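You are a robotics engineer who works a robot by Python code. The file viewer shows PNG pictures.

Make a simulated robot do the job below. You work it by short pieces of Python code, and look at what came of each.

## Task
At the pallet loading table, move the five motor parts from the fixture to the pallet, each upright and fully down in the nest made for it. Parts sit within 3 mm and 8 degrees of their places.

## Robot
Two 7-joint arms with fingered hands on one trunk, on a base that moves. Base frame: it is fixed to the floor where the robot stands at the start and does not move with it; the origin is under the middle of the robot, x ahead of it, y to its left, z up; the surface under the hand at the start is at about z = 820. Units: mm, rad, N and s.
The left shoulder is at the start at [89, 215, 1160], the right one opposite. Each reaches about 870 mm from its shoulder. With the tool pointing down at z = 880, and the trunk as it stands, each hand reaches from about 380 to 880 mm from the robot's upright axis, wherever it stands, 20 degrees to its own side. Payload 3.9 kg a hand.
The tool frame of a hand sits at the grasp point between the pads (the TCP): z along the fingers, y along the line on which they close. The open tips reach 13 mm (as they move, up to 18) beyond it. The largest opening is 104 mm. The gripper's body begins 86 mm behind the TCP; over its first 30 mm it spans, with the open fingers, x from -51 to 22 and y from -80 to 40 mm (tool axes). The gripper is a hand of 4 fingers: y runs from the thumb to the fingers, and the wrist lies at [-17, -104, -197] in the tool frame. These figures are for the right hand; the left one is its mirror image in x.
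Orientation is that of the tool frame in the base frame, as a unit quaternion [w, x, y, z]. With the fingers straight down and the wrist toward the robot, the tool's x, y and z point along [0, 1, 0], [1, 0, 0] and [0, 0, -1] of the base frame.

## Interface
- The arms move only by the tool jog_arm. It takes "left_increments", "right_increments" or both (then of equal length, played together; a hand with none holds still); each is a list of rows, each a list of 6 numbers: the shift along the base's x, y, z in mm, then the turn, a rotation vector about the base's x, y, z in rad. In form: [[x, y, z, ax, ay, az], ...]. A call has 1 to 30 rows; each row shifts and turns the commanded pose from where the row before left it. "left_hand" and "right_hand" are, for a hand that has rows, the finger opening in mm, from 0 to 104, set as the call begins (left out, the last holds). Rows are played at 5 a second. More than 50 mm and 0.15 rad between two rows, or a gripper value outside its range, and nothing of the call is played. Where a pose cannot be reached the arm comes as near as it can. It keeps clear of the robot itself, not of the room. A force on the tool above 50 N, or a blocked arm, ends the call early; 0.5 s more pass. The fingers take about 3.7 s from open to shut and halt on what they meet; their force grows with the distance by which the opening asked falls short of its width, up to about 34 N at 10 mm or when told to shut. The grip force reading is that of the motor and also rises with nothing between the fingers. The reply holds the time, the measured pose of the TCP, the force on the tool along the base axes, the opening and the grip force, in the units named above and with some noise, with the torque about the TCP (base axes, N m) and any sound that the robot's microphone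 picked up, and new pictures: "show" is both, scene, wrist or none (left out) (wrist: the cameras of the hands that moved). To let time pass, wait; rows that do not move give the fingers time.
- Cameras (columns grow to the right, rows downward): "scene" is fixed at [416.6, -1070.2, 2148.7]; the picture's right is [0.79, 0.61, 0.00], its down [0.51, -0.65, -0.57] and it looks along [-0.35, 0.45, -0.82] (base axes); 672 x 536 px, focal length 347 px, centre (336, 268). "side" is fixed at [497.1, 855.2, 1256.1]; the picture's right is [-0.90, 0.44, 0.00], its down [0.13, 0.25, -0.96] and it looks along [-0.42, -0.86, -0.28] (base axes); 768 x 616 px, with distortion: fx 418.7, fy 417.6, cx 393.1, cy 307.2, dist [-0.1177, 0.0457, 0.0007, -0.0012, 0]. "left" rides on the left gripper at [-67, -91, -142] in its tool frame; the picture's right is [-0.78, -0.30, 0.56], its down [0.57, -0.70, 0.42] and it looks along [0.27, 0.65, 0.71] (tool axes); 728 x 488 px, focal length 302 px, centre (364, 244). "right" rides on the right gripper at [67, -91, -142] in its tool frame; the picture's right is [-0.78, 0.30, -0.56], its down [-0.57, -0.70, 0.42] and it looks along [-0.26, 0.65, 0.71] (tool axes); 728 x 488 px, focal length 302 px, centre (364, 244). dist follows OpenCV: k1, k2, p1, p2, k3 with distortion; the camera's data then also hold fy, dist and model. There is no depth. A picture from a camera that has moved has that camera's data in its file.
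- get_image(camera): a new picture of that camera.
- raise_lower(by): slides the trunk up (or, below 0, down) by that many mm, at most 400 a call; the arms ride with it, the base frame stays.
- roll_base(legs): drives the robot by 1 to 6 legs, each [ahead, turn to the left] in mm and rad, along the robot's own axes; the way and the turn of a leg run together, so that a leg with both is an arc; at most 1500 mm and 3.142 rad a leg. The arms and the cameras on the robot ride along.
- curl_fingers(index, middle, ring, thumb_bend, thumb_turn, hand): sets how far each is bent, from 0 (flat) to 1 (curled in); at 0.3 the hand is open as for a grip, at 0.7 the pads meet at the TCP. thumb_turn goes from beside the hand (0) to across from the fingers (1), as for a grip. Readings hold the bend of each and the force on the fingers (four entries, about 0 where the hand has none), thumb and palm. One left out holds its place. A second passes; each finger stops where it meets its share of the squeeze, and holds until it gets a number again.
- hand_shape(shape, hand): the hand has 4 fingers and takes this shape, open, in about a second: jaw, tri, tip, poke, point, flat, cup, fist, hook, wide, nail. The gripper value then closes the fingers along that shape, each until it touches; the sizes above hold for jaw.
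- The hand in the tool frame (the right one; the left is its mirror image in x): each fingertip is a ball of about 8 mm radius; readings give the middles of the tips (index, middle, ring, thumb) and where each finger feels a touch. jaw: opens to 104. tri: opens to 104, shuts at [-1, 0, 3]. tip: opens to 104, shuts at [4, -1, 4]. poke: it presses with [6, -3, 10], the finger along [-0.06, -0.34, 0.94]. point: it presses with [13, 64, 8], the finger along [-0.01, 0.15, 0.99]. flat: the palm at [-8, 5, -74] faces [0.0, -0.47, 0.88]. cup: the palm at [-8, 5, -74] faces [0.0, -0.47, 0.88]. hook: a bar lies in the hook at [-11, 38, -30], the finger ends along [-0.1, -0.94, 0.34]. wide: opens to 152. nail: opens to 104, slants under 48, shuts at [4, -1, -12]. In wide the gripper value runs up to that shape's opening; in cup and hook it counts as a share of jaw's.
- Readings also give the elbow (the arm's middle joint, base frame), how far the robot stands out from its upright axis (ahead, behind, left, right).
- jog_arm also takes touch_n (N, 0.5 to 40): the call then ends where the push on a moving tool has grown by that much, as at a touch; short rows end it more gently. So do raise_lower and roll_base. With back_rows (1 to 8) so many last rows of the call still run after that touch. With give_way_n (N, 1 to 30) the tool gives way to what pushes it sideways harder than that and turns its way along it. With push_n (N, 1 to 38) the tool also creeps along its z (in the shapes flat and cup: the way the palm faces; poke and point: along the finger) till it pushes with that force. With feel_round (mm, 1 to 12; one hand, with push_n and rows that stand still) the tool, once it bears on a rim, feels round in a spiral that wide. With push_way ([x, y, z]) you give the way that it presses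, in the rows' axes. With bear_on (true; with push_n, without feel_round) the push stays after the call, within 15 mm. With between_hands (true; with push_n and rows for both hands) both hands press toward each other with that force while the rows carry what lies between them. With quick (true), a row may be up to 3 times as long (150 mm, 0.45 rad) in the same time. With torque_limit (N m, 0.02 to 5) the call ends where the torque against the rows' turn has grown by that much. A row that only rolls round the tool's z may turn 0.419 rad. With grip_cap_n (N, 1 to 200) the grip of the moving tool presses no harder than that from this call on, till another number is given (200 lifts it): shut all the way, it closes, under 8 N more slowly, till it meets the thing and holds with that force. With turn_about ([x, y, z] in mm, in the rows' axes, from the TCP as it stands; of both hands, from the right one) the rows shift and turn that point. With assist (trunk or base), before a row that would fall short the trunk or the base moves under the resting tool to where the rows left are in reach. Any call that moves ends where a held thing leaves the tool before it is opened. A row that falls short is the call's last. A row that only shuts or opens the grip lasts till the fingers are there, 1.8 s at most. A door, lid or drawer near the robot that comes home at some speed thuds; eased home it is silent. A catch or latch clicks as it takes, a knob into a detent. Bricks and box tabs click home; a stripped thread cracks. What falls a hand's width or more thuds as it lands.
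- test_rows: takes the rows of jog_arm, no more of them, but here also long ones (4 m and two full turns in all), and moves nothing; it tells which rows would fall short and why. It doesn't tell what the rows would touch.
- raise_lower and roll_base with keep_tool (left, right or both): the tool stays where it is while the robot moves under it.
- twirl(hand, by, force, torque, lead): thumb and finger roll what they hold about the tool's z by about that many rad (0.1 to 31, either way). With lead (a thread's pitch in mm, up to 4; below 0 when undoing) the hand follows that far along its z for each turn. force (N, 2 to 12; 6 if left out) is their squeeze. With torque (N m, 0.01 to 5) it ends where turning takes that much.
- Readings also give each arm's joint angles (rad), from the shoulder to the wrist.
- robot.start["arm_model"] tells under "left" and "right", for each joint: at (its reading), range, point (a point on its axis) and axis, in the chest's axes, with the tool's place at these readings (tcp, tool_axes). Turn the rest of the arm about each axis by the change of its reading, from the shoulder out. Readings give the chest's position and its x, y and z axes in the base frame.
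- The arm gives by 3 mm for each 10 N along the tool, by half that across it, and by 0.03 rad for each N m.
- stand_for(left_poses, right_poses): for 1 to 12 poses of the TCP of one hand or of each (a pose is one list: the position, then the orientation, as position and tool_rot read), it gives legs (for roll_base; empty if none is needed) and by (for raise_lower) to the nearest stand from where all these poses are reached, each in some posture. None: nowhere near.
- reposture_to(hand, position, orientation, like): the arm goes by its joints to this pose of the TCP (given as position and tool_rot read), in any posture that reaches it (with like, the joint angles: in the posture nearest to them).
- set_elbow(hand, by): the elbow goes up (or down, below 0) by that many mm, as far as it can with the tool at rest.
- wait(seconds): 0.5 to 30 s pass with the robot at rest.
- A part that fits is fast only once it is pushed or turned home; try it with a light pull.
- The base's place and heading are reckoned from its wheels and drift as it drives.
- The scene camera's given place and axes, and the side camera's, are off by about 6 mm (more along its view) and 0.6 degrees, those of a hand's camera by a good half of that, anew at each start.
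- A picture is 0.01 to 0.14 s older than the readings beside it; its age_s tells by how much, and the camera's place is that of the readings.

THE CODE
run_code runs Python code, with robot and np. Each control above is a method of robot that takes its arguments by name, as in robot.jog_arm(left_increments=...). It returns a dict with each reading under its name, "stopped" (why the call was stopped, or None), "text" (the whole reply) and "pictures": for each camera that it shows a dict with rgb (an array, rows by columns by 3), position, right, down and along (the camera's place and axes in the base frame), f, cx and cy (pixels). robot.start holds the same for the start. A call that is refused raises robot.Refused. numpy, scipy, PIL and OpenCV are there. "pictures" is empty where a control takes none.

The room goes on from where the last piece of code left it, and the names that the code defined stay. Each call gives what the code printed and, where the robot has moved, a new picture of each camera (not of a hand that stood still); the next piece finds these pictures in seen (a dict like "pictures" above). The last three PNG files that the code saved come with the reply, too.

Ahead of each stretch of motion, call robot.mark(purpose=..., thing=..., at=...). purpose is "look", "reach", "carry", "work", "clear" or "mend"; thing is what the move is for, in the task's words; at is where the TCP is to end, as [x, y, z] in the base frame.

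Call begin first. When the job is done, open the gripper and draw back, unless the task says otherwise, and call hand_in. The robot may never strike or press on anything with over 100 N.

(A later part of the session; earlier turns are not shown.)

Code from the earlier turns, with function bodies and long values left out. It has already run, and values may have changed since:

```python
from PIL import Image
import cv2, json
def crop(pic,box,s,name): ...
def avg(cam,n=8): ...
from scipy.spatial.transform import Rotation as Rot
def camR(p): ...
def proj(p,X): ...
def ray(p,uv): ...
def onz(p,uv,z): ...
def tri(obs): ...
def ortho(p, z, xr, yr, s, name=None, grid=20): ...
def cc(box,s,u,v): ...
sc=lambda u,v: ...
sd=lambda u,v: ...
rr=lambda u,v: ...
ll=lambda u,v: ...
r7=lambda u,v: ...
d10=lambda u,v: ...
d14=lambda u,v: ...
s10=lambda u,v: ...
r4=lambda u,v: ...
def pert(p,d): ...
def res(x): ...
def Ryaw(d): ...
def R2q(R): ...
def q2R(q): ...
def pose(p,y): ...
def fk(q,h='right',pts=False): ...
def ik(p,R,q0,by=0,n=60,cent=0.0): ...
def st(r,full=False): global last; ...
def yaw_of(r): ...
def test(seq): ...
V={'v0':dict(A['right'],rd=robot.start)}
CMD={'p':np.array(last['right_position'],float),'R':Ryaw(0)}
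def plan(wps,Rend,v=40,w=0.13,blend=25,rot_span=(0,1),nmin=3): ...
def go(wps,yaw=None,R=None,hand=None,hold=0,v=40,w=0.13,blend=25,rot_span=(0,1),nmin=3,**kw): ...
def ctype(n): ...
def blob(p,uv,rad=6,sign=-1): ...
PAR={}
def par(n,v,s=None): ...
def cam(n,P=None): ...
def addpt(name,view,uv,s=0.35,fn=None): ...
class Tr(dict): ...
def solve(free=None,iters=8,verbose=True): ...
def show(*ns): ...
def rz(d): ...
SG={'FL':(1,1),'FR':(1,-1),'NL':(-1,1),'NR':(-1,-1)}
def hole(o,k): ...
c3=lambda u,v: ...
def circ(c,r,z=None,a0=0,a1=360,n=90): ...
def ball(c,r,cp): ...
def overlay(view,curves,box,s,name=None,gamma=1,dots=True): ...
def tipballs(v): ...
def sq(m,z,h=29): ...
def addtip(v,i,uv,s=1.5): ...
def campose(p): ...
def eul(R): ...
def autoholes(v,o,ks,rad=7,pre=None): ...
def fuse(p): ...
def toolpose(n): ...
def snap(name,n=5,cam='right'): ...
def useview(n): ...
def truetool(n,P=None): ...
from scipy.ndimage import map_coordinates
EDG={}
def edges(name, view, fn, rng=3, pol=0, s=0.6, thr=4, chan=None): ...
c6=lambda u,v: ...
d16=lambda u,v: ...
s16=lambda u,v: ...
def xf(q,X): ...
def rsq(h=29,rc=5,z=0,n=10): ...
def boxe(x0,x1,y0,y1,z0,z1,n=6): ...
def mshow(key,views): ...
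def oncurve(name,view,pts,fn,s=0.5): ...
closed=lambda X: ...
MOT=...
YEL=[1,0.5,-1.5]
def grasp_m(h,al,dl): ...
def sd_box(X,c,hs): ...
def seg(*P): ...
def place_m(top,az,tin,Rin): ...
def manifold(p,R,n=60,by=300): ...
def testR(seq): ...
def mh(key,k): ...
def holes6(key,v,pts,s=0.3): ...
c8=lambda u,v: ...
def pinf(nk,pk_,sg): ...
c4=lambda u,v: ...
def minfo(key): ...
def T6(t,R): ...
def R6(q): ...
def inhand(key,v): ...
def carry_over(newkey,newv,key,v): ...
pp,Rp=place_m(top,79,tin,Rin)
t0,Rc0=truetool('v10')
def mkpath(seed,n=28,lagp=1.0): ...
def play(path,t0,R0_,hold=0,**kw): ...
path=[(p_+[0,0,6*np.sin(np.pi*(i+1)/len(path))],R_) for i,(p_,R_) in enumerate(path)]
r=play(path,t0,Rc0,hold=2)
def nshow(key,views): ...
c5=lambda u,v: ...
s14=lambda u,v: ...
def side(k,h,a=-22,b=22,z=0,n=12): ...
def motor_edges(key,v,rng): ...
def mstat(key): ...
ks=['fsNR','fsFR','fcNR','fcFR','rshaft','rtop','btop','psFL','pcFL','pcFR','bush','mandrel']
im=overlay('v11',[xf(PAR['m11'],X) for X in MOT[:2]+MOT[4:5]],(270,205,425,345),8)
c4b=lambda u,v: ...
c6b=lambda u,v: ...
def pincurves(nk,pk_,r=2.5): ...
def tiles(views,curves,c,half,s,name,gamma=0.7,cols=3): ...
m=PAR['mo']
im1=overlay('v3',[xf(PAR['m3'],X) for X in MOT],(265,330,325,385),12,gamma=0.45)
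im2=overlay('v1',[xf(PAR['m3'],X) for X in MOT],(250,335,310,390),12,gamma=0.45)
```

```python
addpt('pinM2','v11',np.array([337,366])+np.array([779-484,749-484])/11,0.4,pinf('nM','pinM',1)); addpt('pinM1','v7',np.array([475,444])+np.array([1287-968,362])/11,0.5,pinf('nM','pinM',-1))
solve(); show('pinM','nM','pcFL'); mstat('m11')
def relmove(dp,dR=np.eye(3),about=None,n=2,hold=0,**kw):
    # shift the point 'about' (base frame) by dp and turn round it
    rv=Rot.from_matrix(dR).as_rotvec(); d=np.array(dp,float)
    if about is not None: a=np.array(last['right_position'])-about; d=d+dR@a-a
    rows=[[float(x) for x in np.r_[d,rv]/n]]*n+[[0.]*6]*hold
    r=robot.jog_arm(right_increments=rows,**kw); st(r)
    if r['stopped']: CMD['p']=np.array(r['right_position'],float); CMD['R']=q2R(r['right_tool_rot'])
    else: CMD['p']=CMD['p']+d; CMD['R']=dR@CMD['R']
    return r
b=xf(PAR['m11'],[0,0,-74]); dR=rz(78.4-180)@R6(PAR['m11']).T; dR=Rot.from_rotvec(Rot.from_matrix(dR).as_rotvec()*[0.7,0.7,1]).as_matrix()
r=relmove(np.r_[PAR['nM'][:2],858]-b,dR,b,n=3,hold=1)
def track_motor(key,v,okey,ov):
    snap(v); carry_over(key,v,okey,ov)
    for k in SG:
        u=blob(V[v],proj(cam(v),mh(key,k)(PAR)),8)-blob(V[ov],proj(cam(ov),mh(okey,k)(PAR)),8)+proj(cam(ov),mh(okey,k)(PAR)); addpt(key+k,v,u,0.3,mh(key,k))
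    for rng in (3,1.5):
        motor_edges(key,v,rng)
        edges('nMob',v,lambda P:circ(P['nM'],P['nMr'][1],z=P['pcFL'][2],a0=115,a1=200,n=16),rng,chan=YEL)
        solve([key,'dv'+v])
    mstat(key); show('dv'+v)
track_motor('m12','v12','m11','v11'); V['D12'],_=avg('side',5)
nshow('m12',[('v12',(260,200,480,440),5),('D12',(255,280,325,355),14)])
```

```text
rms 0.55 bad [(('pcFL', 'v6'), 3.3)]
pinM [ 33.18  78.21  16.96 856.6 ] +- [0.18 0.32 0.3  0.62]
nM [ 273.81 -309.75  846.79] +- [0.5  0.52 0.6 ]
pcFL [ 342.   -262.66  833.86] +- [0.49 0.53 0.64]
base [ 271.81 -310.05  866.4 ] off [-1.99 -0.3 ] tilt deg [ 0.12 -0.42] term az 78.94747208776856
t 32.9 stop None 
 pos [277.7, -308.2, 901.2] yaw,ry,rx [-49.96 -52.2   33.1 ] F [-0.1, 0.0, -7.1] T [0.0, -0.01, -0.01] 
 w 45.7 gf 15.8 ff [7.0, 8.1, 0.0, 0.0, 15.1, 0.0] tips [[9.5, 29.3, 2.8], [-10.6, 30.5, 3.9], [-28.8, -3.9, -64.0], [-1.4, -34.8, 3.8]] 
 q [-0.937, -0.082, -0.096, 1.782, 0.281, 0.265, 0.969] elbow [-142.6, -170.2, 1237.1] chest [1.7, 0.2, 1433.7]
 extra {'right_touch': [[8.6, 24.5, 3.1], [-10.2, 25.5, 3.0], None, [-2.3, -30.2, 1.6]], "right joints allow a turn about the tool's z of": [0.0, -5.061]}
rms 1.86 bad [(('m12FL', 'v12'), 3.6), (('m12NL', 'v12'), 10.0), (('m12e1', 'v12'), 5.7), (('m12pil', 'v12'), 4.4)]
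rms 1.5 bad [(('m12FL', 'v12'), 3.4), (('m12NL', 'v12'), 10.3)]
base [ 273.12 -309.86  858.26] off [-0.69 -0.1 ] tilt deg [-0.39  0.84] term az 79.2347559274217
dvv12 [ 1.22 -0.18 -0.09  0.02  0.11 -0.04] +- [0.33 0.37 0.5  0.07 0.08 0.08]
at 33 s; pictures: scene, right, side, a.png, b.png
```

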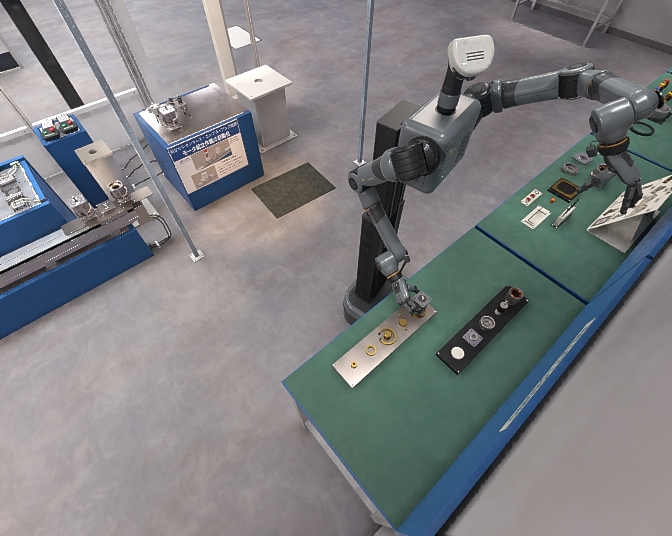

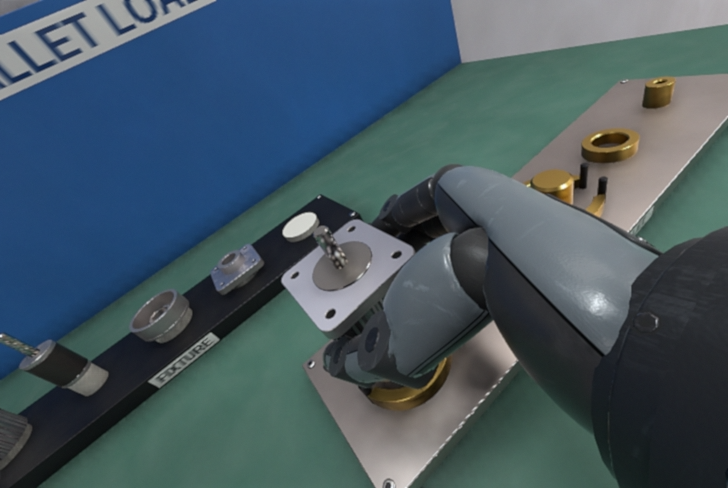

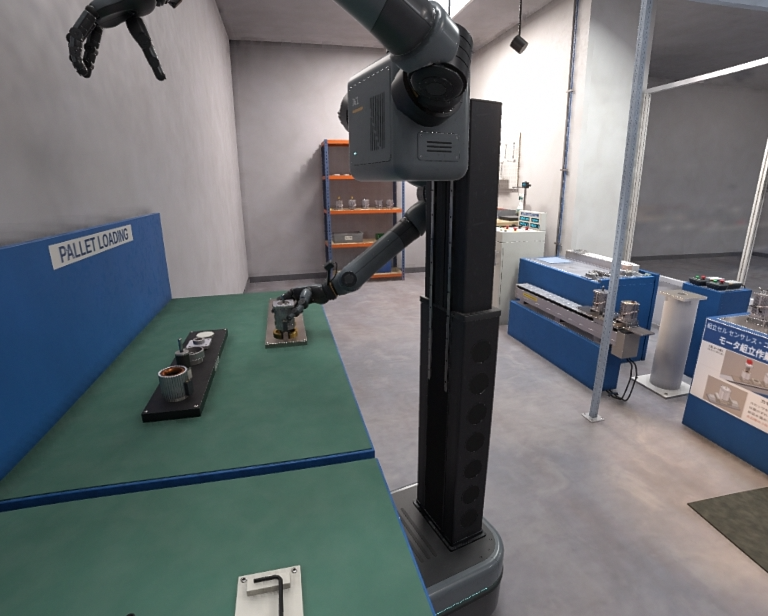

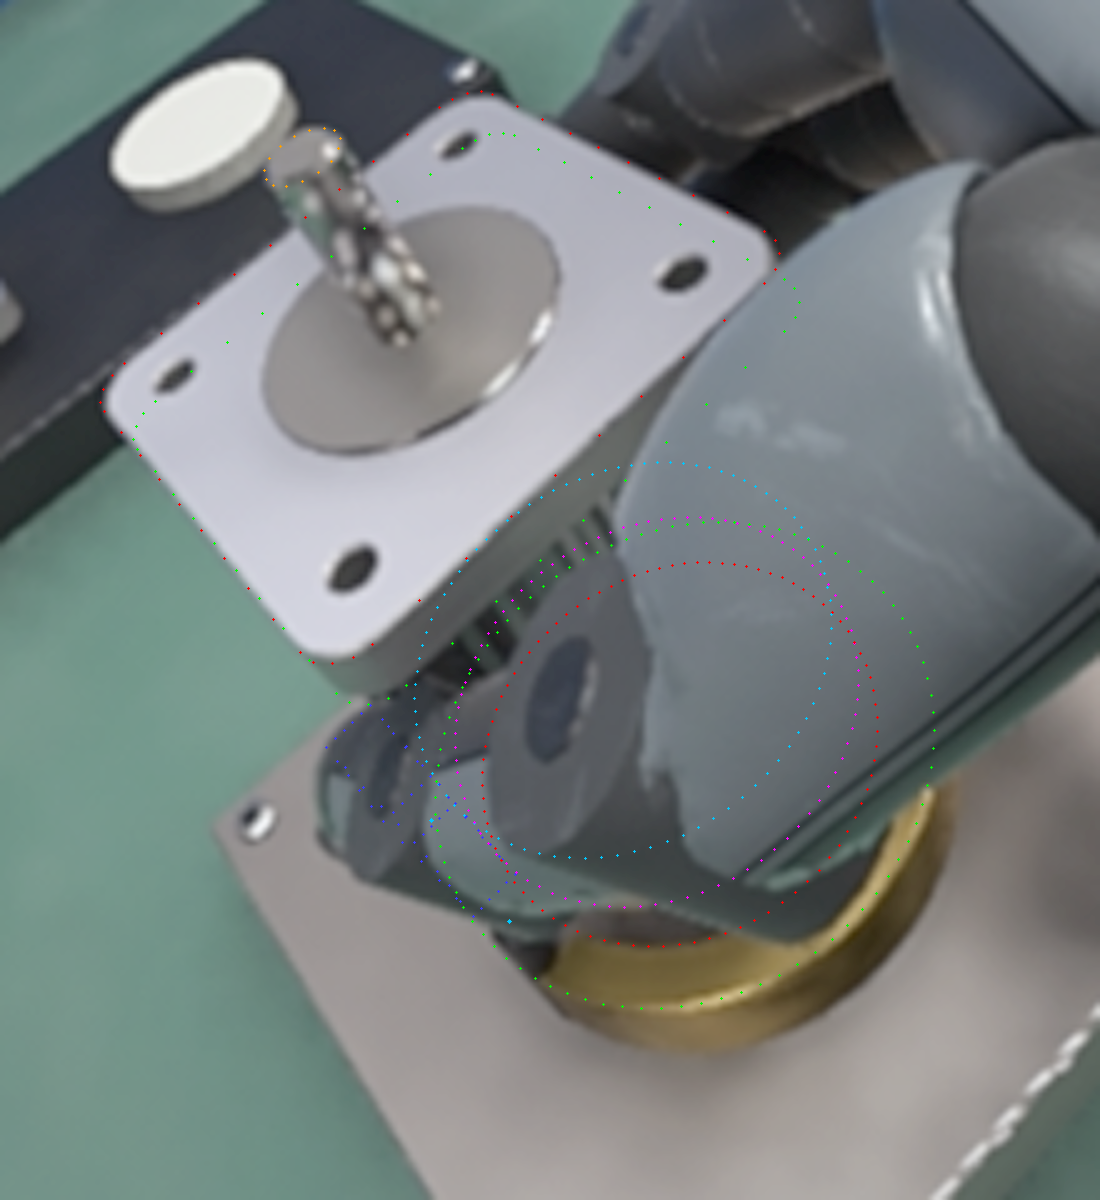

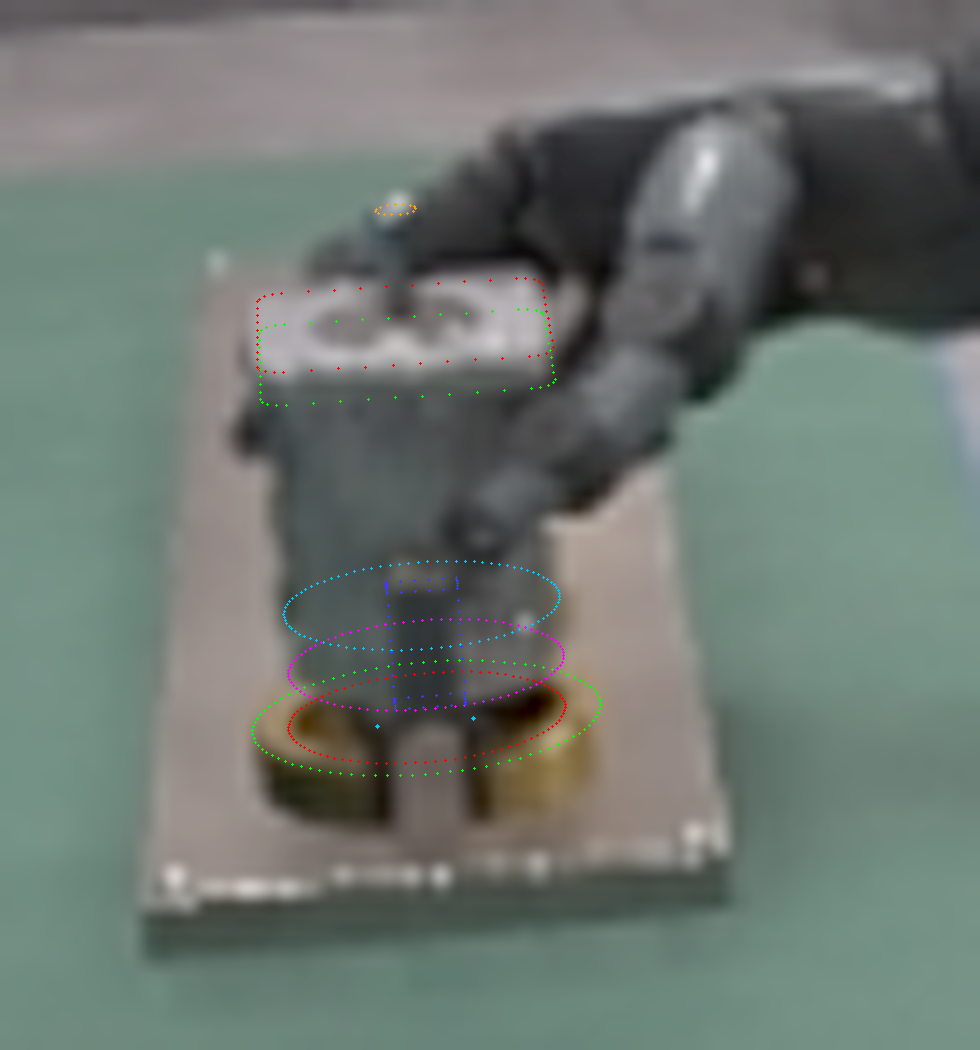

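```python
from scipy.ndimage import label
def dark(p,uv,rad=11):
    g=cv2.cvtColor(p['rgb'],cv2.COLOR_RGB2GRAY).astype(np.float32); x0=int(uv[0])-rad; y0=int(uv[1])-rad
    w=cv2.resize(g[y0:y0+2*rad+1,x0:x0+2*rad+1],None,fx=4,fy=4,interpolation=cv2.INTER_CUBIC); Y,X=np.mgrid[:w.shape[0],:w.shape[1]]
    X=(X+.5)/4+x0; Y=(Y+.5)/4+y0; d=np.hypot(X-uv[0],Y-uv[1]); i=np.where(d<4,w,999).argmin(); bg=np.percentile(w[d<rad],65)
    lab,_=label(w<(w.flat[i]+bg)/2); m=lab==lab.flat[i]; return np.array([X[m].mean(),Y[m].mean()])
def track_motor(key,v,okey,ov,new=True):
    if new: snap(v)
    carry_over(key,v,okey,ov)
    for k in SG: addpt(key+k,v,dark(V[v],proj(cam(v),mh(key,k)(PAR))),0.3,mh(key,k))
    for rng in (3,1.5):
        solve([key],verbose=False); motor_edges(key,v,1.5)
        edges('nMob',v,lambda P:circ(P['nM'],P['nMr'][1],z=P['pcFL'][2],a0=115,a1=200,n=16),rng,chan=YEL)
        solve([key,'dv'+v])
    mstat(key); show('dv'+v)
addpt('psFL','v12',c5(256,820)); addpt('m12sh','v12',c5(304,157),0.5,lambda P:xf(P['m12'],[0,0,P['mdim'][5]]))
def match(va,vb,X,h=9,srch=5):
    ua=proj(cam(va),X); ub=proj(cam(vb),X); ga,gb=[cv2.cvtColor(V[v]['rgb'],cv2.COLOR_RGB2GRAY).astype(np.float32) for v in(va,vb)]
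    def patch(g,u,h): a=np.arange(-h,h+.01,0.25); Yy,Xx=np.meshgrid(a,a,indexing='ij'); return map_coordinates(g,[Yy+u[1]-.5,Xx+u[0]-.5],order=3,mode='nearest').astype(np.float32)
    m=cv2.matchTemplate(patch(gb,ub,h+srch),patch(ga,ua,h),cv2.TM_CCOEFF_NORMED); j=np.unravel_index(m.argmax(),m.shape)
    return ub+np.array(j[::-1])/4-srch,m.max()
for k in ['bush','btop','fsFR']:
    u,q_=match('v11','v12',PAR[k]); print(k,u-proj(cam('v12'),PAR[k]),q_); addpt(k,'v12',u,0.4)
track_motor('m12','v12','m11','v11',False)
```

```text
bush [ 0.25 -1.  ] 0.97907776
btop [0.   0.25] 0.8660544
fsFR [0. 0.] 0.99297976
rms 0.63 bad []
rms 0.63 bad []
base [ 273.04 -310.02  857.95] off [-0.76 -0.26] tilt deg [-0.26  0.88] term az 79.16287447249927
dvv12 [ 1.42 -0.14  0.15 -0.    0.08  0.03] +- [0.26 0.34 0.22 0.06 0.05 0.05]
at 33 s; pictures: none, as the robot has not moved
```

```python
def rowsmove(rows,**kw):
    rows=[[float(x) for x in r_] for r_ in rows]
    r=robot.jog_arm(right_increments=rows,**kw); st(r)
    if r['stopped']: CMD['p']=np.array(r['right_position'],float); CMD['R']=q2R(r['right_tool_rot'])
    else:
        for r_ in rows: CMD['p']=CMD['p']+r_[:3]; CMD['R']=Rot.from_rotvec(r_[3:]).as_matrix()@CMD['R']
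    return r
def corr_row(dp,dR,about):
    a=np.array(last['right_position'])-about; return np.r_[np.array(dp)+dR@a-a,Rot.from_matrix(dR).as_rotvec()]
b=xf(PAR['m12'],[0,0,-74]); dR=rz(78.4-180)@R6(PAR['m12']).T; dR=Rot.from_rotvec(Rot.from_matrix(dR).as_rotvec()*[0.8,0.8,1]).as_matrix()
robot.mark(purpose='carry',thing='motor',at=pp.round().tolist())
r=rowsmove([corr_row([0.6,0.25,-0.5],dR,b)]+[[0,0,-2,0,0,0]]*13,touch_n=3.5)
track_motor('m13','v13','m12','v12'); V['D13'],_=avg('side',5)
nshow('m13',[('v13',(260,200,480,440),5),('D13',(255,280,325,355),14)])
```

```text
t 35.2 stop stopped in row 9 (right hand): the force on the tool changed by as much as was asked; the commanded pose now lies on the row's line, as far along as the tool got 
 pos [277.5, -308.9, 889.1] yaw,ry,rx [-51.13 -52.86  32.89] F [1.2, -0.9, -4.8] T [-0.03, -0.03, 0.03] 
 w 46.1 gf 15.7 ff [7.8, 8.6, 0.1, 0.0, 14.6, 0.0] tips [[9.5, 29.3, 2.8], [-10.6, 30.5, 3.9], [-28.8, -3.9, -64.0], [0.2, -35.5, 2.1]] 
 q [-0.916, -0.012, -0.124, 1.78, 0.555, 0.278, 0.768] elbow [-146.6, -187.8, 1231.4] chest [1.8, 0.0, 1433.6]
 extra {'right_touch': [[9.6, 23.2, 2.2], [-11.0, 25.6, 4.3], None, [-1.0, -30.2, 1.7]], "right joints allow a turn about the tool's z of": [0.0, -4.363], 'stopped in row 9 (right hand)': "the force on the tool changed by as much as was asked; the commanded pose now lies on the row's line, as far along as the tool got"}
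rms 0.67 bad [(('m13e1', 'v13'), 3.1)]
rms 0.65 bad []
base [ 273.67 -309.68  846.9 ] off [-0.13  0.07] tilt deg [-0.02 -0.7 ] term az 77.45858212472308
dvv13 [ 0.72 -0.51  0.14  0.05  0.06 -0.02] +- [0.32 0.36 0.5  0.08 0.08 0.09]
at 35 s; pictures: scene, right, side, a.png, b.png
```

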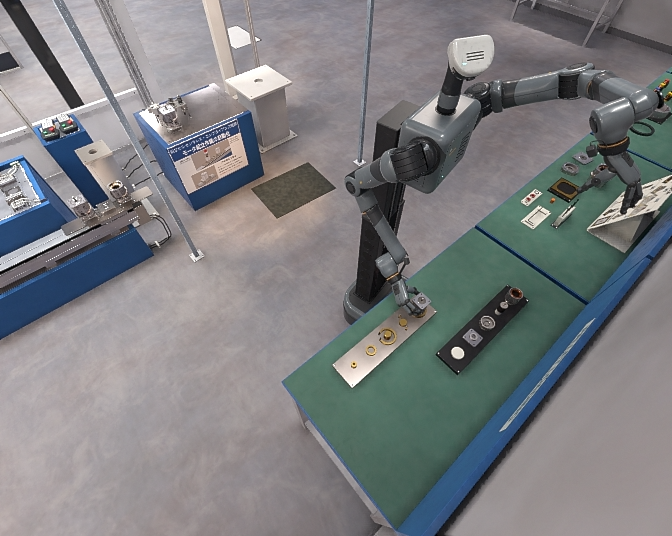

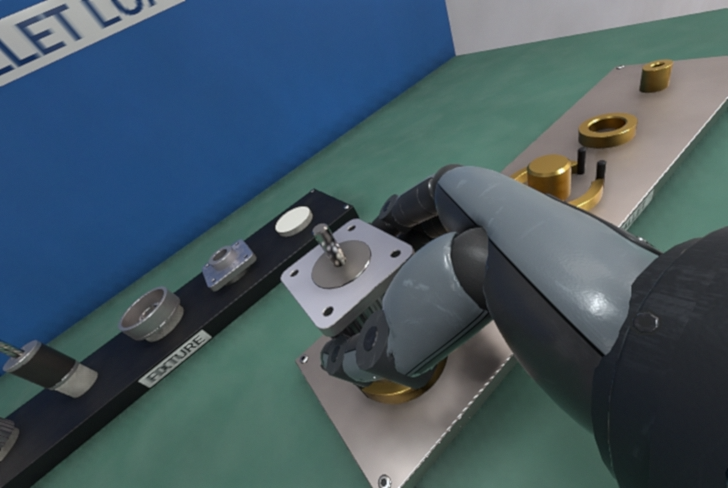

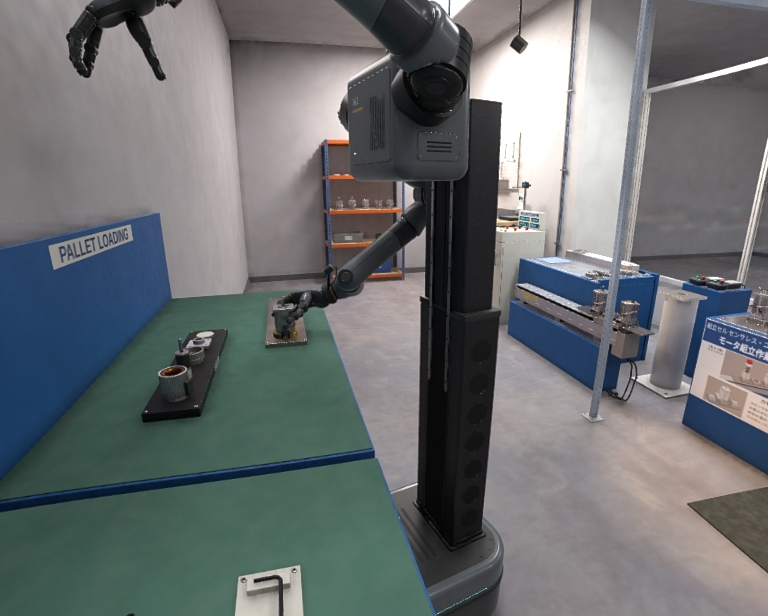

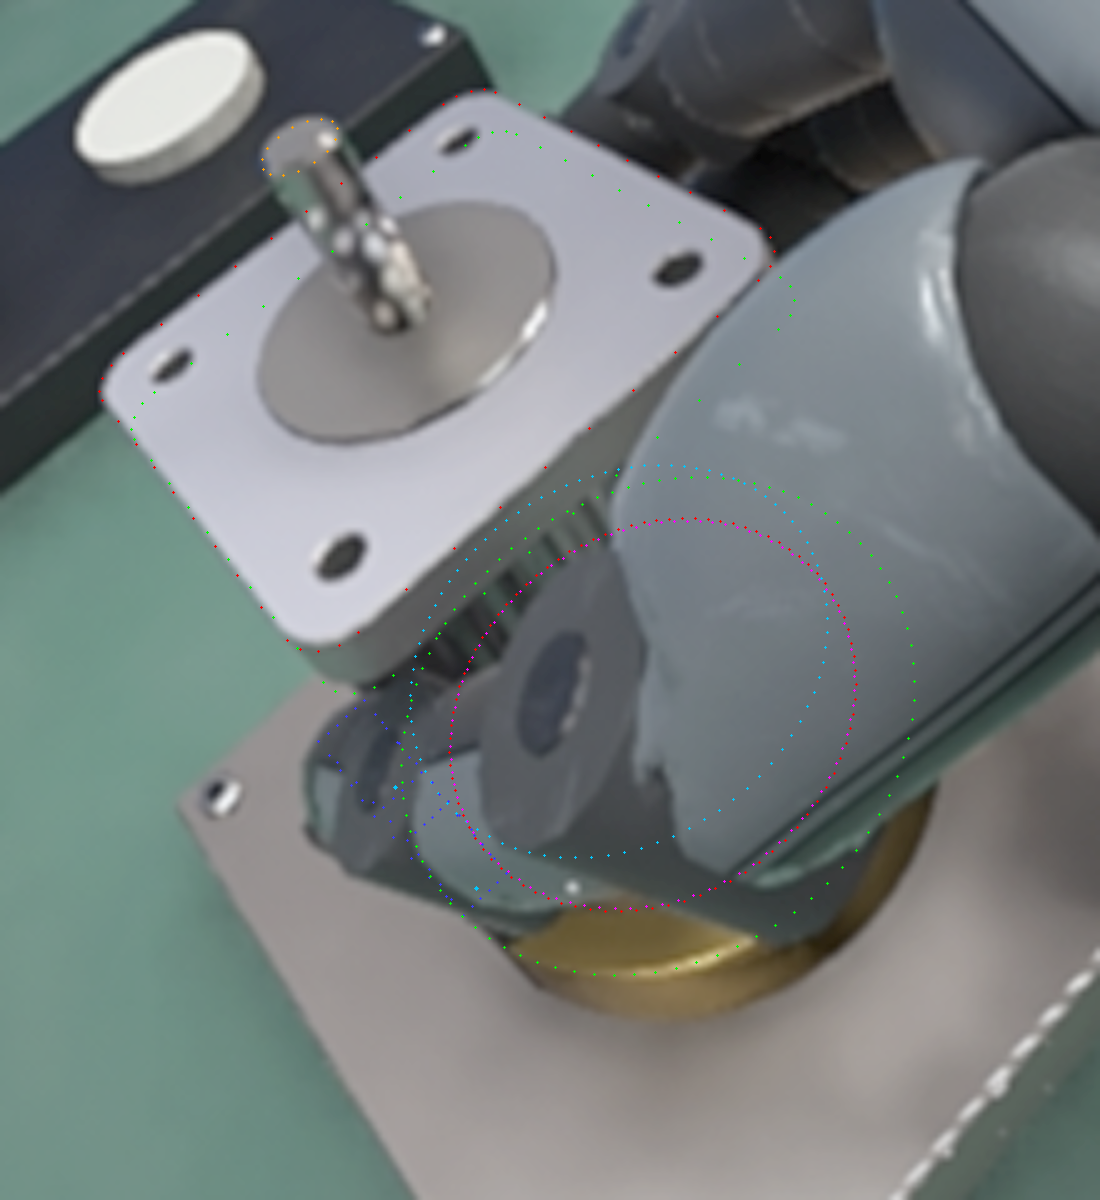

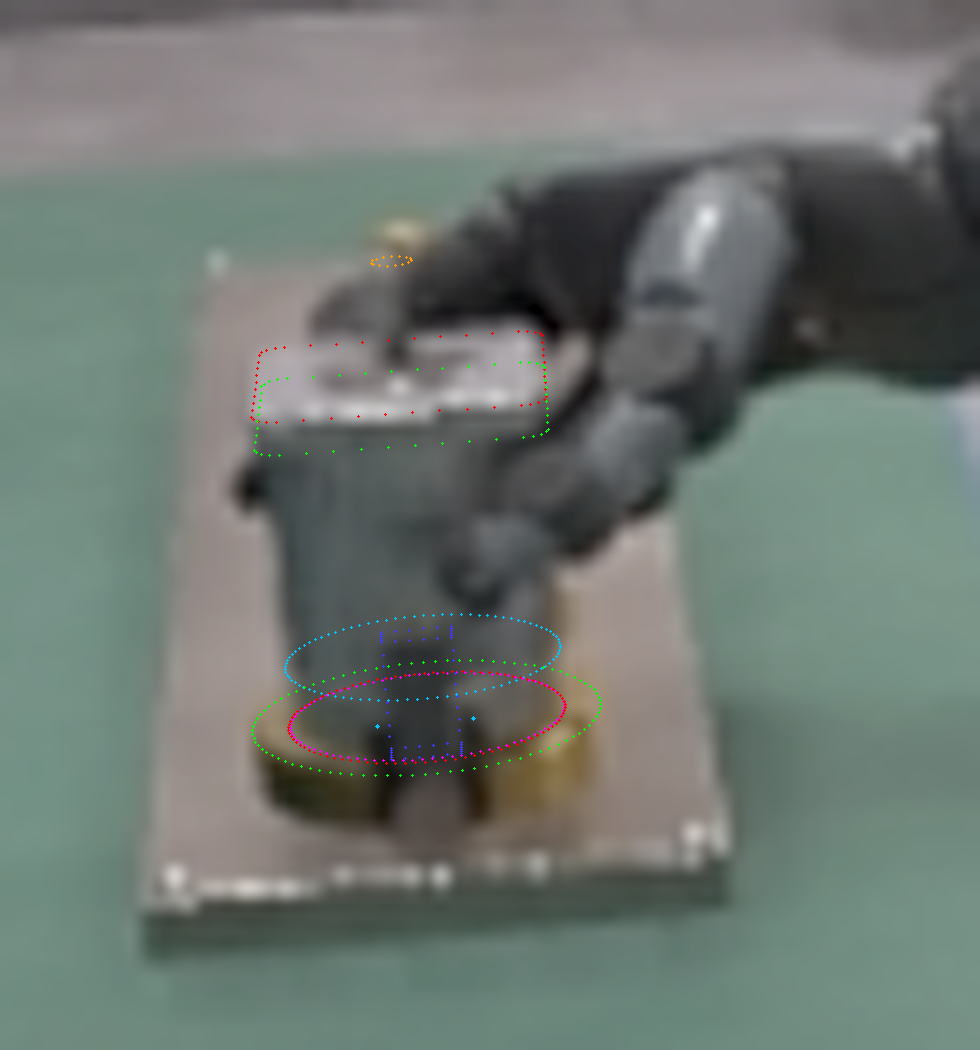

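```python
r=rowsmove([[0]*6]*3,push_n=6,feel_round=2,push_way=[0,0,-1])
print([l for l in r['text'].split('\n') if not l.startswith(('left','right_'))])
track_motor('m14','v14','m13','v13'); V['D14'],_=avg('side',5)
nshow('m14',[('v14',(260,200,480,440),5),('D14',(255,280,325,355),14)])
```

```text
t 53.7 stop None 
 pos [277.4, -309.6, 875.9] yaw,ry,rx [-50.85 -52.81  33.16] F [-1.3, -1.1, -1.7] T [-0.01, -0.01, 0.1] 
 w 46.8 gf 15.5 ff [7.4, 8.7, 0.1, 0.0, 14.9, 0.0] tips [[9.5, 29.3, 2.8], [-11.2, 31.2, 3.1], [-28.8, -3.9, -64.0], [0.2, -35.5, 2.1]] 
 q [-0.883, 0.0, -0.127, 1.724, 0.564, 0.307, 0.771] elbow [-138.3, -193.9, 1228.6] chest [0.0, 0.2, 1433.4]
 extra {'right_mean force': [0.4, -0.98, -3.63], 'right_touch': [[8.9, 24.0, 2.7], [-10.8, 25.7, 2.6], None, [-1.6, -28.8, 1.8]], "right joints allow a turn about the tool's z of": [0.0, -4.363], 'the right tool went since the first touch': [0.5, 0.5, 0.1]}
['clock: 53.7', "right joints allow a turn about the tool's z of: [0.0, -4.363]", 'the right tool went since the first touch: [0.5, 0.5, 0.1]', 'trunk travel left (down, up): [-887.0, 53.0]', 'robot x, y, heading: [-1.1, 3.2, -0.002]', 'stands out: [654.0, 235.0, 340.0, 386.0]', 'chest position: [0.0, 0.2, 1433.4]', 'chest axes: [[1.0, 0.0, 0.0001], [0.0, 1.0, 0.0002], [-0.0001, -0.0002, 1.0]]']
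rms 1.07 bad [(('nMob', 'v14'), 8.5)]
rms 0.63 bad []
base [ 273.93 -309.85  834.41] off [ 0.12 -0.09] tilt deg [-0.47  0.29] term az 77.23810411071372
dvv14 [-0.3  -0.7   0.38  0.06 -0.03  0.  ] +- [0.34 0.35 0.5  0.08 0.08 0.09]
at 54 s; pictures: scene, right, side, a.png, b.png
```

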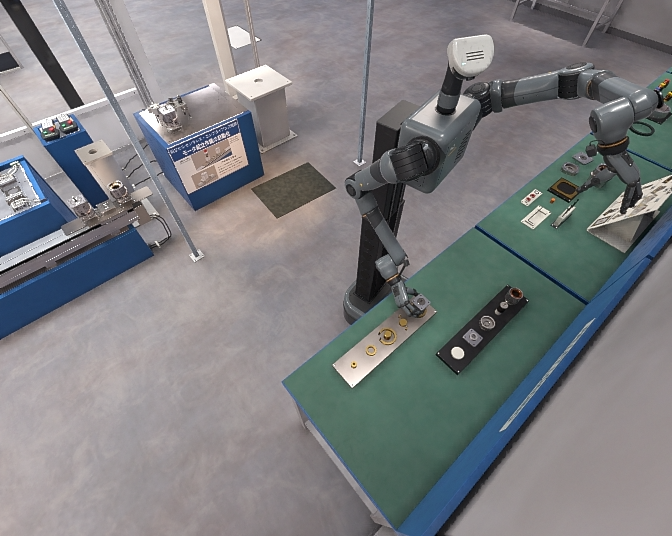

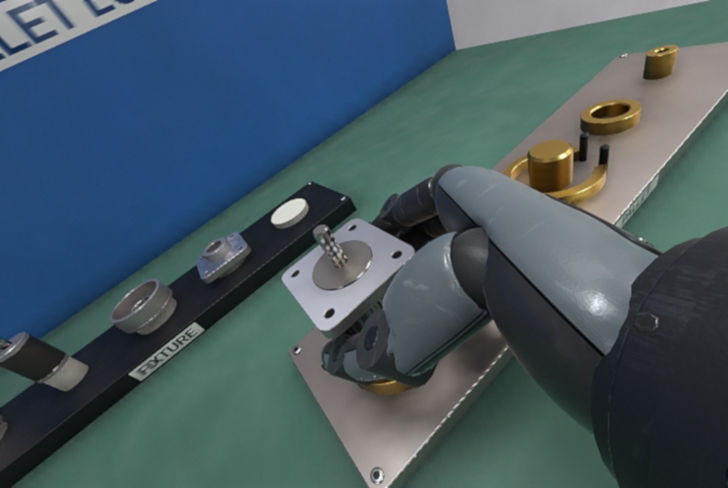

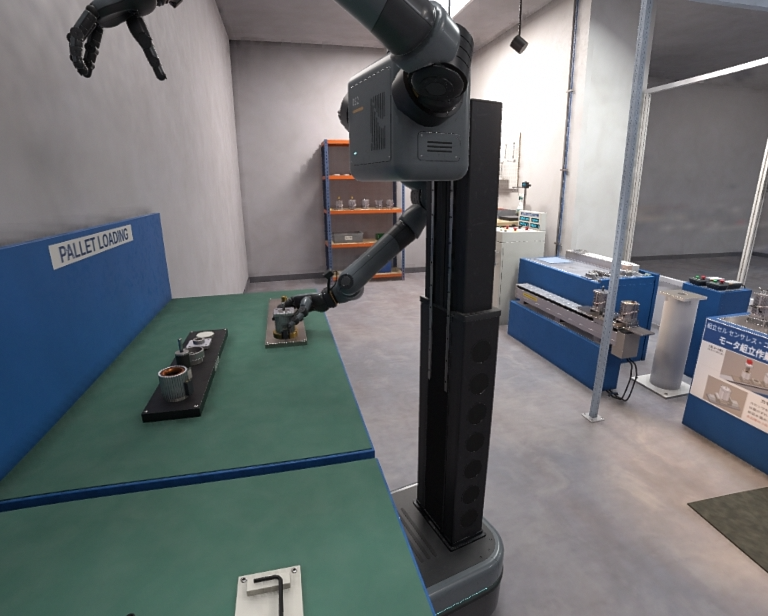

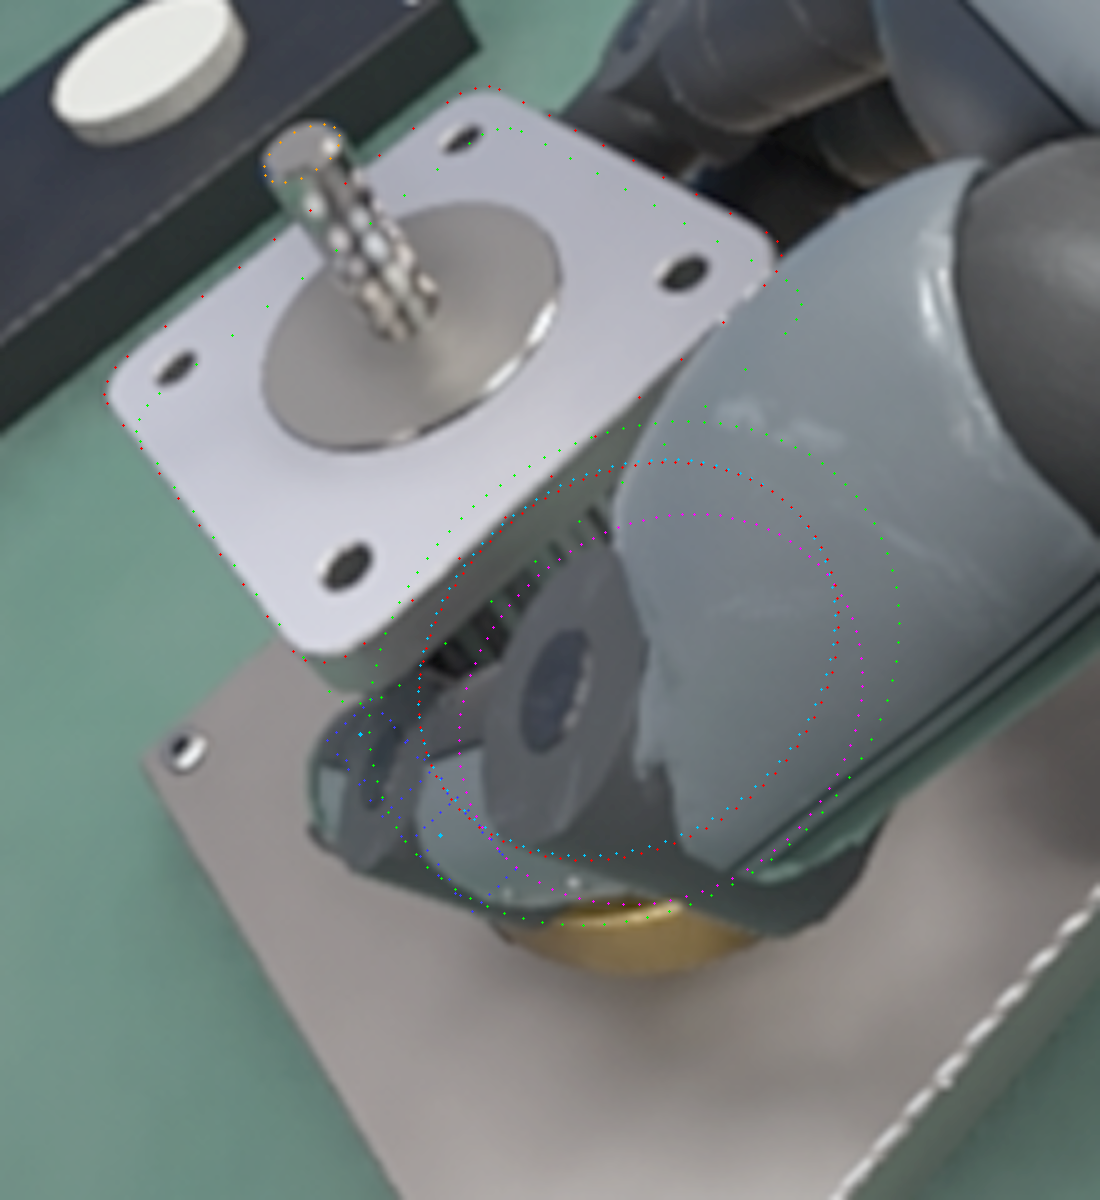

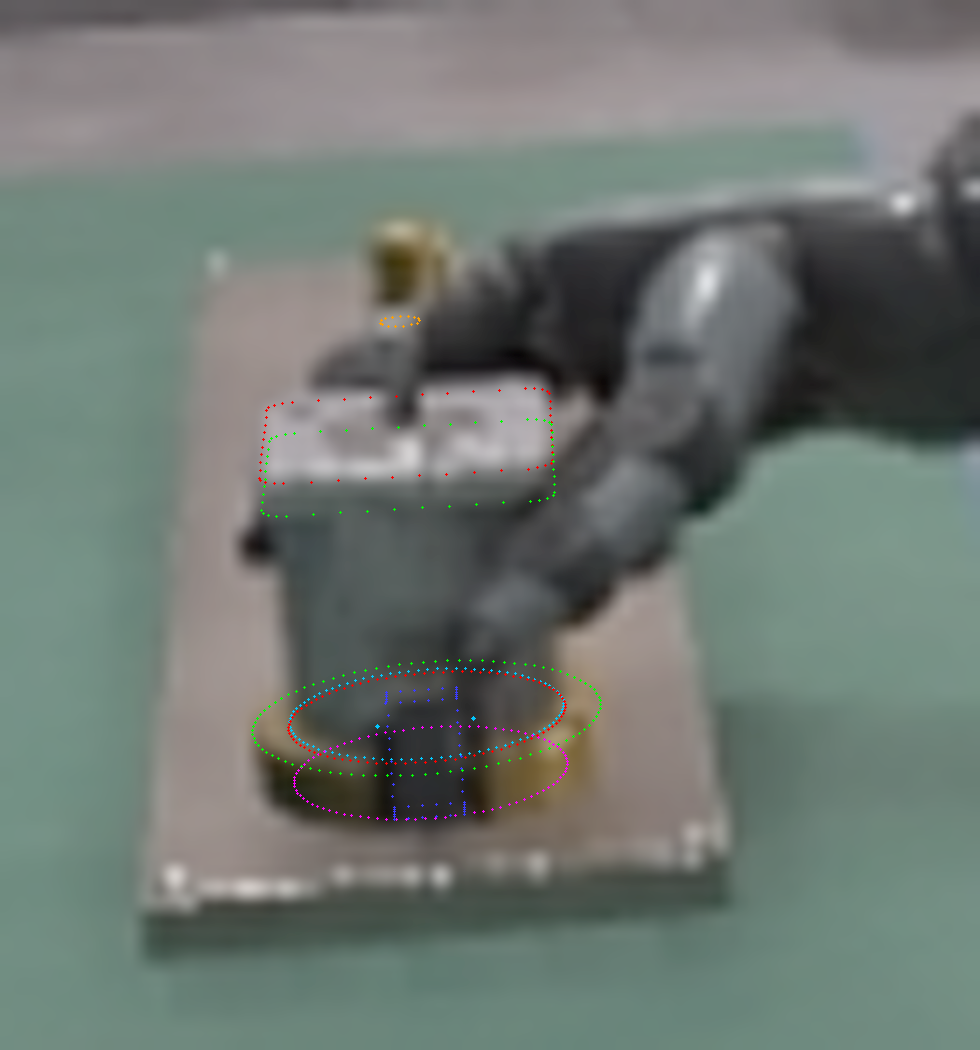

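```python
t0,Rc0=truetool('v14'); fl=PAR['fl']; print(fl)
gF=fl[:3]+Ryaw(fl[3])@[0.4,0.5,0]+[0,0,0.3]
def orth(R): u_,_,vt=np.linalg.svd(R); return u_@vt
p1=t0-Rc0[:,2]*50
q1,_,_=ik(p1+[0,0,20],Rc0,last['right_joint angles'],300)
q2,e,_=ik(gF+[0,0,40],Ryaw(fl[3]),[-0.05,0.4,-0.3,1.55,0.0,-0.75,0.7],300); print(q1,q2,e)
CMD['p']=t0.copy(); CMD['R']=Rc0
rows=np.array(plan([p1,p1+[0,0,85],(370,-305,985),(490,-295,940),gF+[0,0,40]],Rc0,v=27,blend=30)); P_=t0+np.cumsum(rows[:,:3],0); d=np.cumsum(np.linalg.norm(rows[:,:3],axis=1))
s=np.clip((d-55)/(d[-1]-55-25),0,1); s=s*s*(3-2*s)*0.5+0.5*s
E0=Rot.from_matrix(Rc0@orth(fk(q1)[1]).T).as_rotvec()
path=[(p_,Rot.from_rotvec(E0*(1-s_)).as_matrix()@orth(fk(q1+(q2-q1)*s_)[1])) for p_,s_ in zip(P_,s)]; path[-1]=(path[-1][0],Ryaw(fl[3]))
print(len(path),max(np.linalg.norm(Rot.from_matrix(b_[1]@a_[1].T).as_rotvec()) for a_,b_ in zip(path[:-1],path[1:])))
HAND=np.vstack([seg([11,47,4],[12,54,-10],[12,62,-44],[12,35,-85]),seg([-11,47,4],[-11,54,-10],[-11,62,-44],[-11,35,-85]),seg([0,-49,3],[0,-49,-20],[3,-45,-50],[0,-20,-85]),seg([-35,35,-85],[-33,25,-42],[-30,-5,-45]),seg([-17,20,-85],[-17,-50,-120])])
def clear_cyl(path,c,r,ztop):
    out=[]
    for p_,R_ in path:
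        X=HAND@R_.T+p_; out.append(np.hypot(np.maximum(np.linalg.norm(X[:,:2]-c[:2],axis=1)-r,0),np.maximum(X[:,2]-ztop,0)).min()-10)
    return np.array(out).round()
print(clear_cyl(path,PAR['nM'],36,909),clear_cyl(path,PAR['nM'],4,933))
testR(path+[(gF,Ryaw(fl[3])),((255,-400,880),Ryaw(14.2)),((255,-400,852),Ryaw(14.2))])
```

```text
[ 511.5  -293.73  855.59  -11.69]
[-1.06  0.07 -0.14  1.9   0.56  0.3   0.84] [-0.1   0.39 -0.34  1.59 -0.06 -0.83  0.7 ] 2.3437142008433856e-13
21 0.13922419490021778
[  2.   2.   5.  12.  19.  35.  52.  57.  61.  65.  64.  65.  67.  73.  86. 103. 120. 132. 139. 144. 146.] [ 34.  34.  37.  42.  42.  48.  52.  54.  50.  46.  50.  60.  72.  88. 107. 129. 149. 163. 171. 176. 178.]
every row is in reach
at 54 s; pictures: scene, side
```

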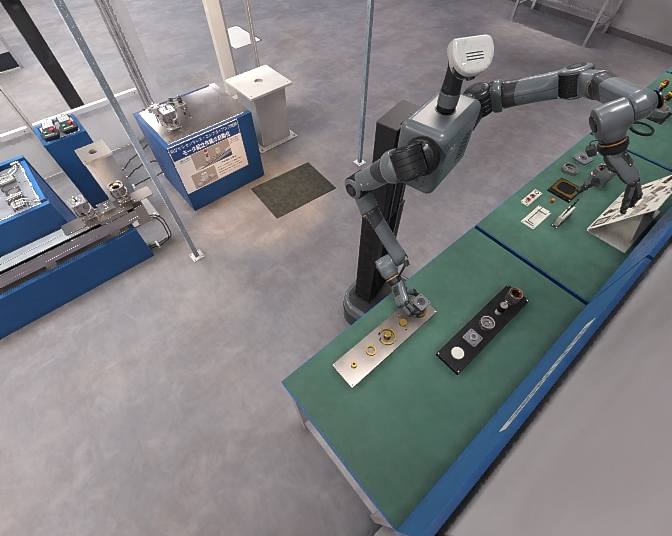

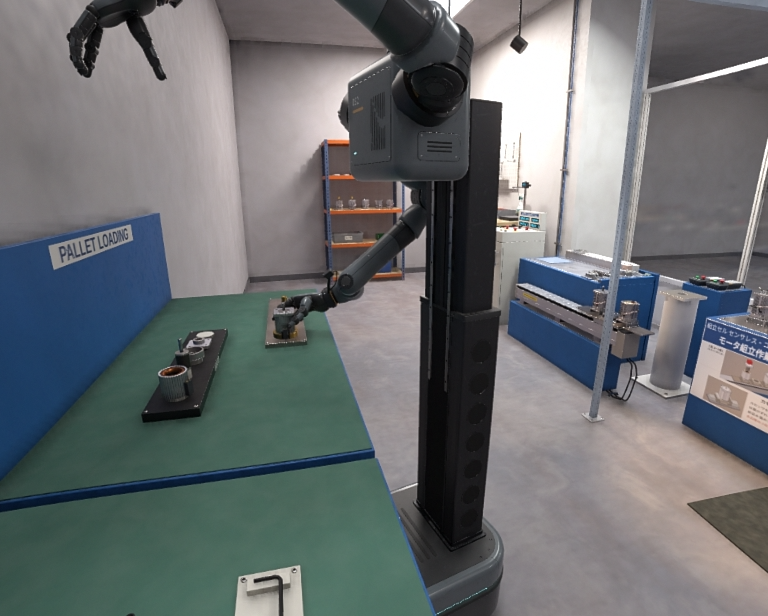

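```python
robot.mark(purpose='clear',thing='motor',at=path[5][0].round().tolist())
r=rowsmove([[0]*6],right_hand=82)
track_motor('m15','v15','m14','v14')
```

```text
t 56.0 stop None 
 pos [277.5, -309.7, 875.9] yaw,ry,rx [-51.13 -52.86  32.89] F [-0.2, 0.2, 0.3] T [-0.02, -0.03, 0.03] 
 w 81.5 gf 0.2 ff [0.1, 0.1, 0.0, 0.0, 0.1, 0.1] tips [[11.4, 48.1, 3.3], [-11.0, 47.9, 4.1], [-30.8, -6.6, -54.2], [0.1, -49.7, 2.4]] 
 q [-0.883, -0.002, -0.126, 1.726, 0.564, 0.305, 0.771] elbow [-140.6, -191.7, 1226.1] chest [0.2, 0.4, 1433.4]
 extra {'right_mean force': [-0.13, -0.12, -0.71], "right joints allow a turn about the tool's z of": [0.0, -4.363]}
rms 0.94 bad [(('nMob', 'v15'), 4.8)]
rms 0.74 bad []
base [ 274.19 -310.07  834.41] off [ 0.39 -0.32] tilt deg [-0.51  0.56] term az 77.236878639388
dvv15 [-0.45 -0.7   0.41  0.07 -0.04  0.01] +- [0.34 0.35 0.5  0.08 0.08 0.09]
at 56 s; pictures: scene, right, side
```

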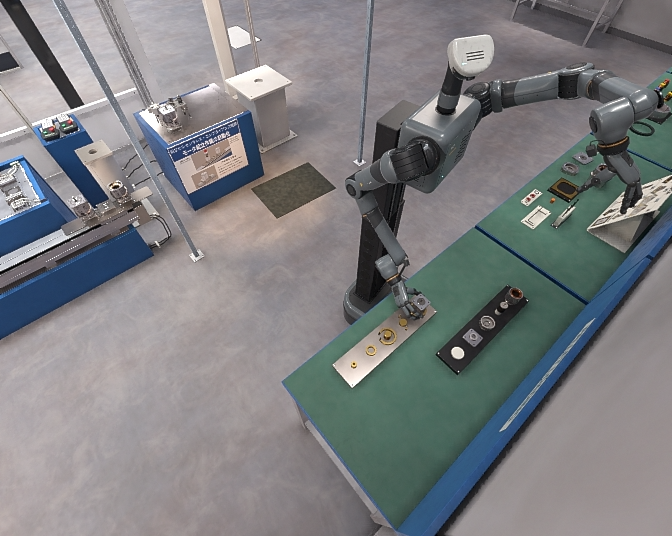

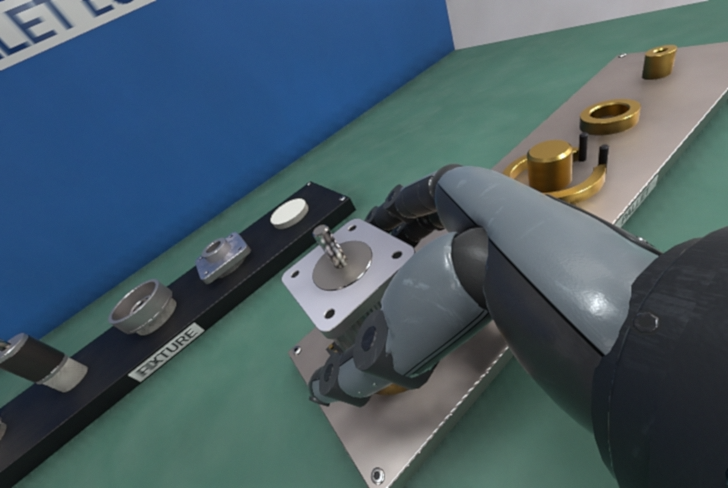

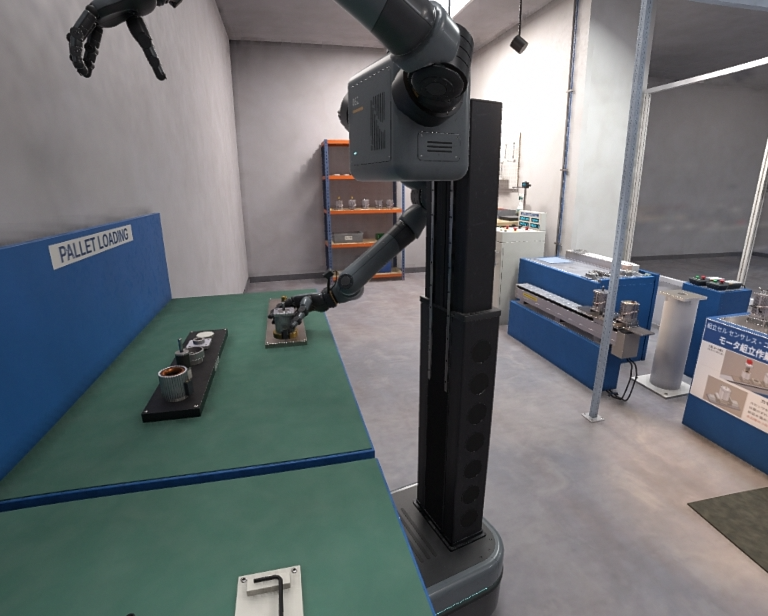

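```python
r=play(path[:7],t0,Rc0)
if not r['stopped']:
    snap('v16')
    robot.mark(purpose='reach',thing='flange',at=gF.round().tolist())
    r=play(path[7:],*path[6],hold=1)
    snap('v17'); autoholes('v17','fl',['FL','NL','FR'],7)
    Image.fromarray(V['v16']['rgb']).save('a.png')
    solve(['dvv17']); show('dvv17'); print(truetool('v17')[0],eul(truetool('v17')[1]))
```

```text
t 58.3 stop None 
 pos [245.5, -324.2, 979.2] yaw,ry,rx [-40.22 -41.6   39.38] F [1.0, 0.6, 0.4] T [-0.01, 0.01, 0.04] 
 w 81.5 gf 0.1 ff [0.0, 0.1, 0.1, 0.0, 0.1, 0.0] tips [[11.4, 48.1, 3.3], [-11.0, 47.9, 4.1], [-31.0, -6.7, -54.0], [0.1, -49.7, 2.4]] 
 q [-1.161, 0.206, -0.122, 2.079, 0.099, 0.141, 1.262] elbow [-199.6, -231.9, 1303.4] chest [0.2, 0.1, 1433.2]
 extra {"right joints allow a turn about the tool's z of": [0.0, -5.585]}
t 61.3 stop None 
 pos [511.8, -291.1, 893.3] yaw,ry,rx [-11.77   0.09  -0.07] F [-1.0, -0.4, 0.4] T [0.01, 0.01, 0.0] 
 w 81.5 gf 0.1 ff [0.1, 0.0, 0.0, 0.0, 0.1, 0.0] tips [[11.4, 48.1, 3.3], [-11.0, 47.9, 4.1], [-31.0, -6.7, -54.0], [0.1, -49.7, 2.4]] 
 q [0.023, 0.73, -0.675, 1.609, -0.014, -0.798, 1.124] elbow [99.3, -401.2, 1204.0] chest [0.5, 0.4, 1433.3]
 extra {"right joints allow a turn about the tool's z of": [2.618, -0.873]}
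fl FL [320.64 276.55] [319.48 276.61]
fl NL [294.15 328.78] [293.09 328.89]
fl FR [366.33 307.15] [365.11 307.54]
rms 0.56 bad []
dvv17 [ 0.54 -0.08 -0.1   0.02  0.06 -0.02] +- [0.29 0.3  0.45 0.07 0.07 0.08]
[ 512.24 -291.87  893.62] [-11.69  -0.05  -0.23]
at 61 s; pictures: scene, right, side, a.png
```

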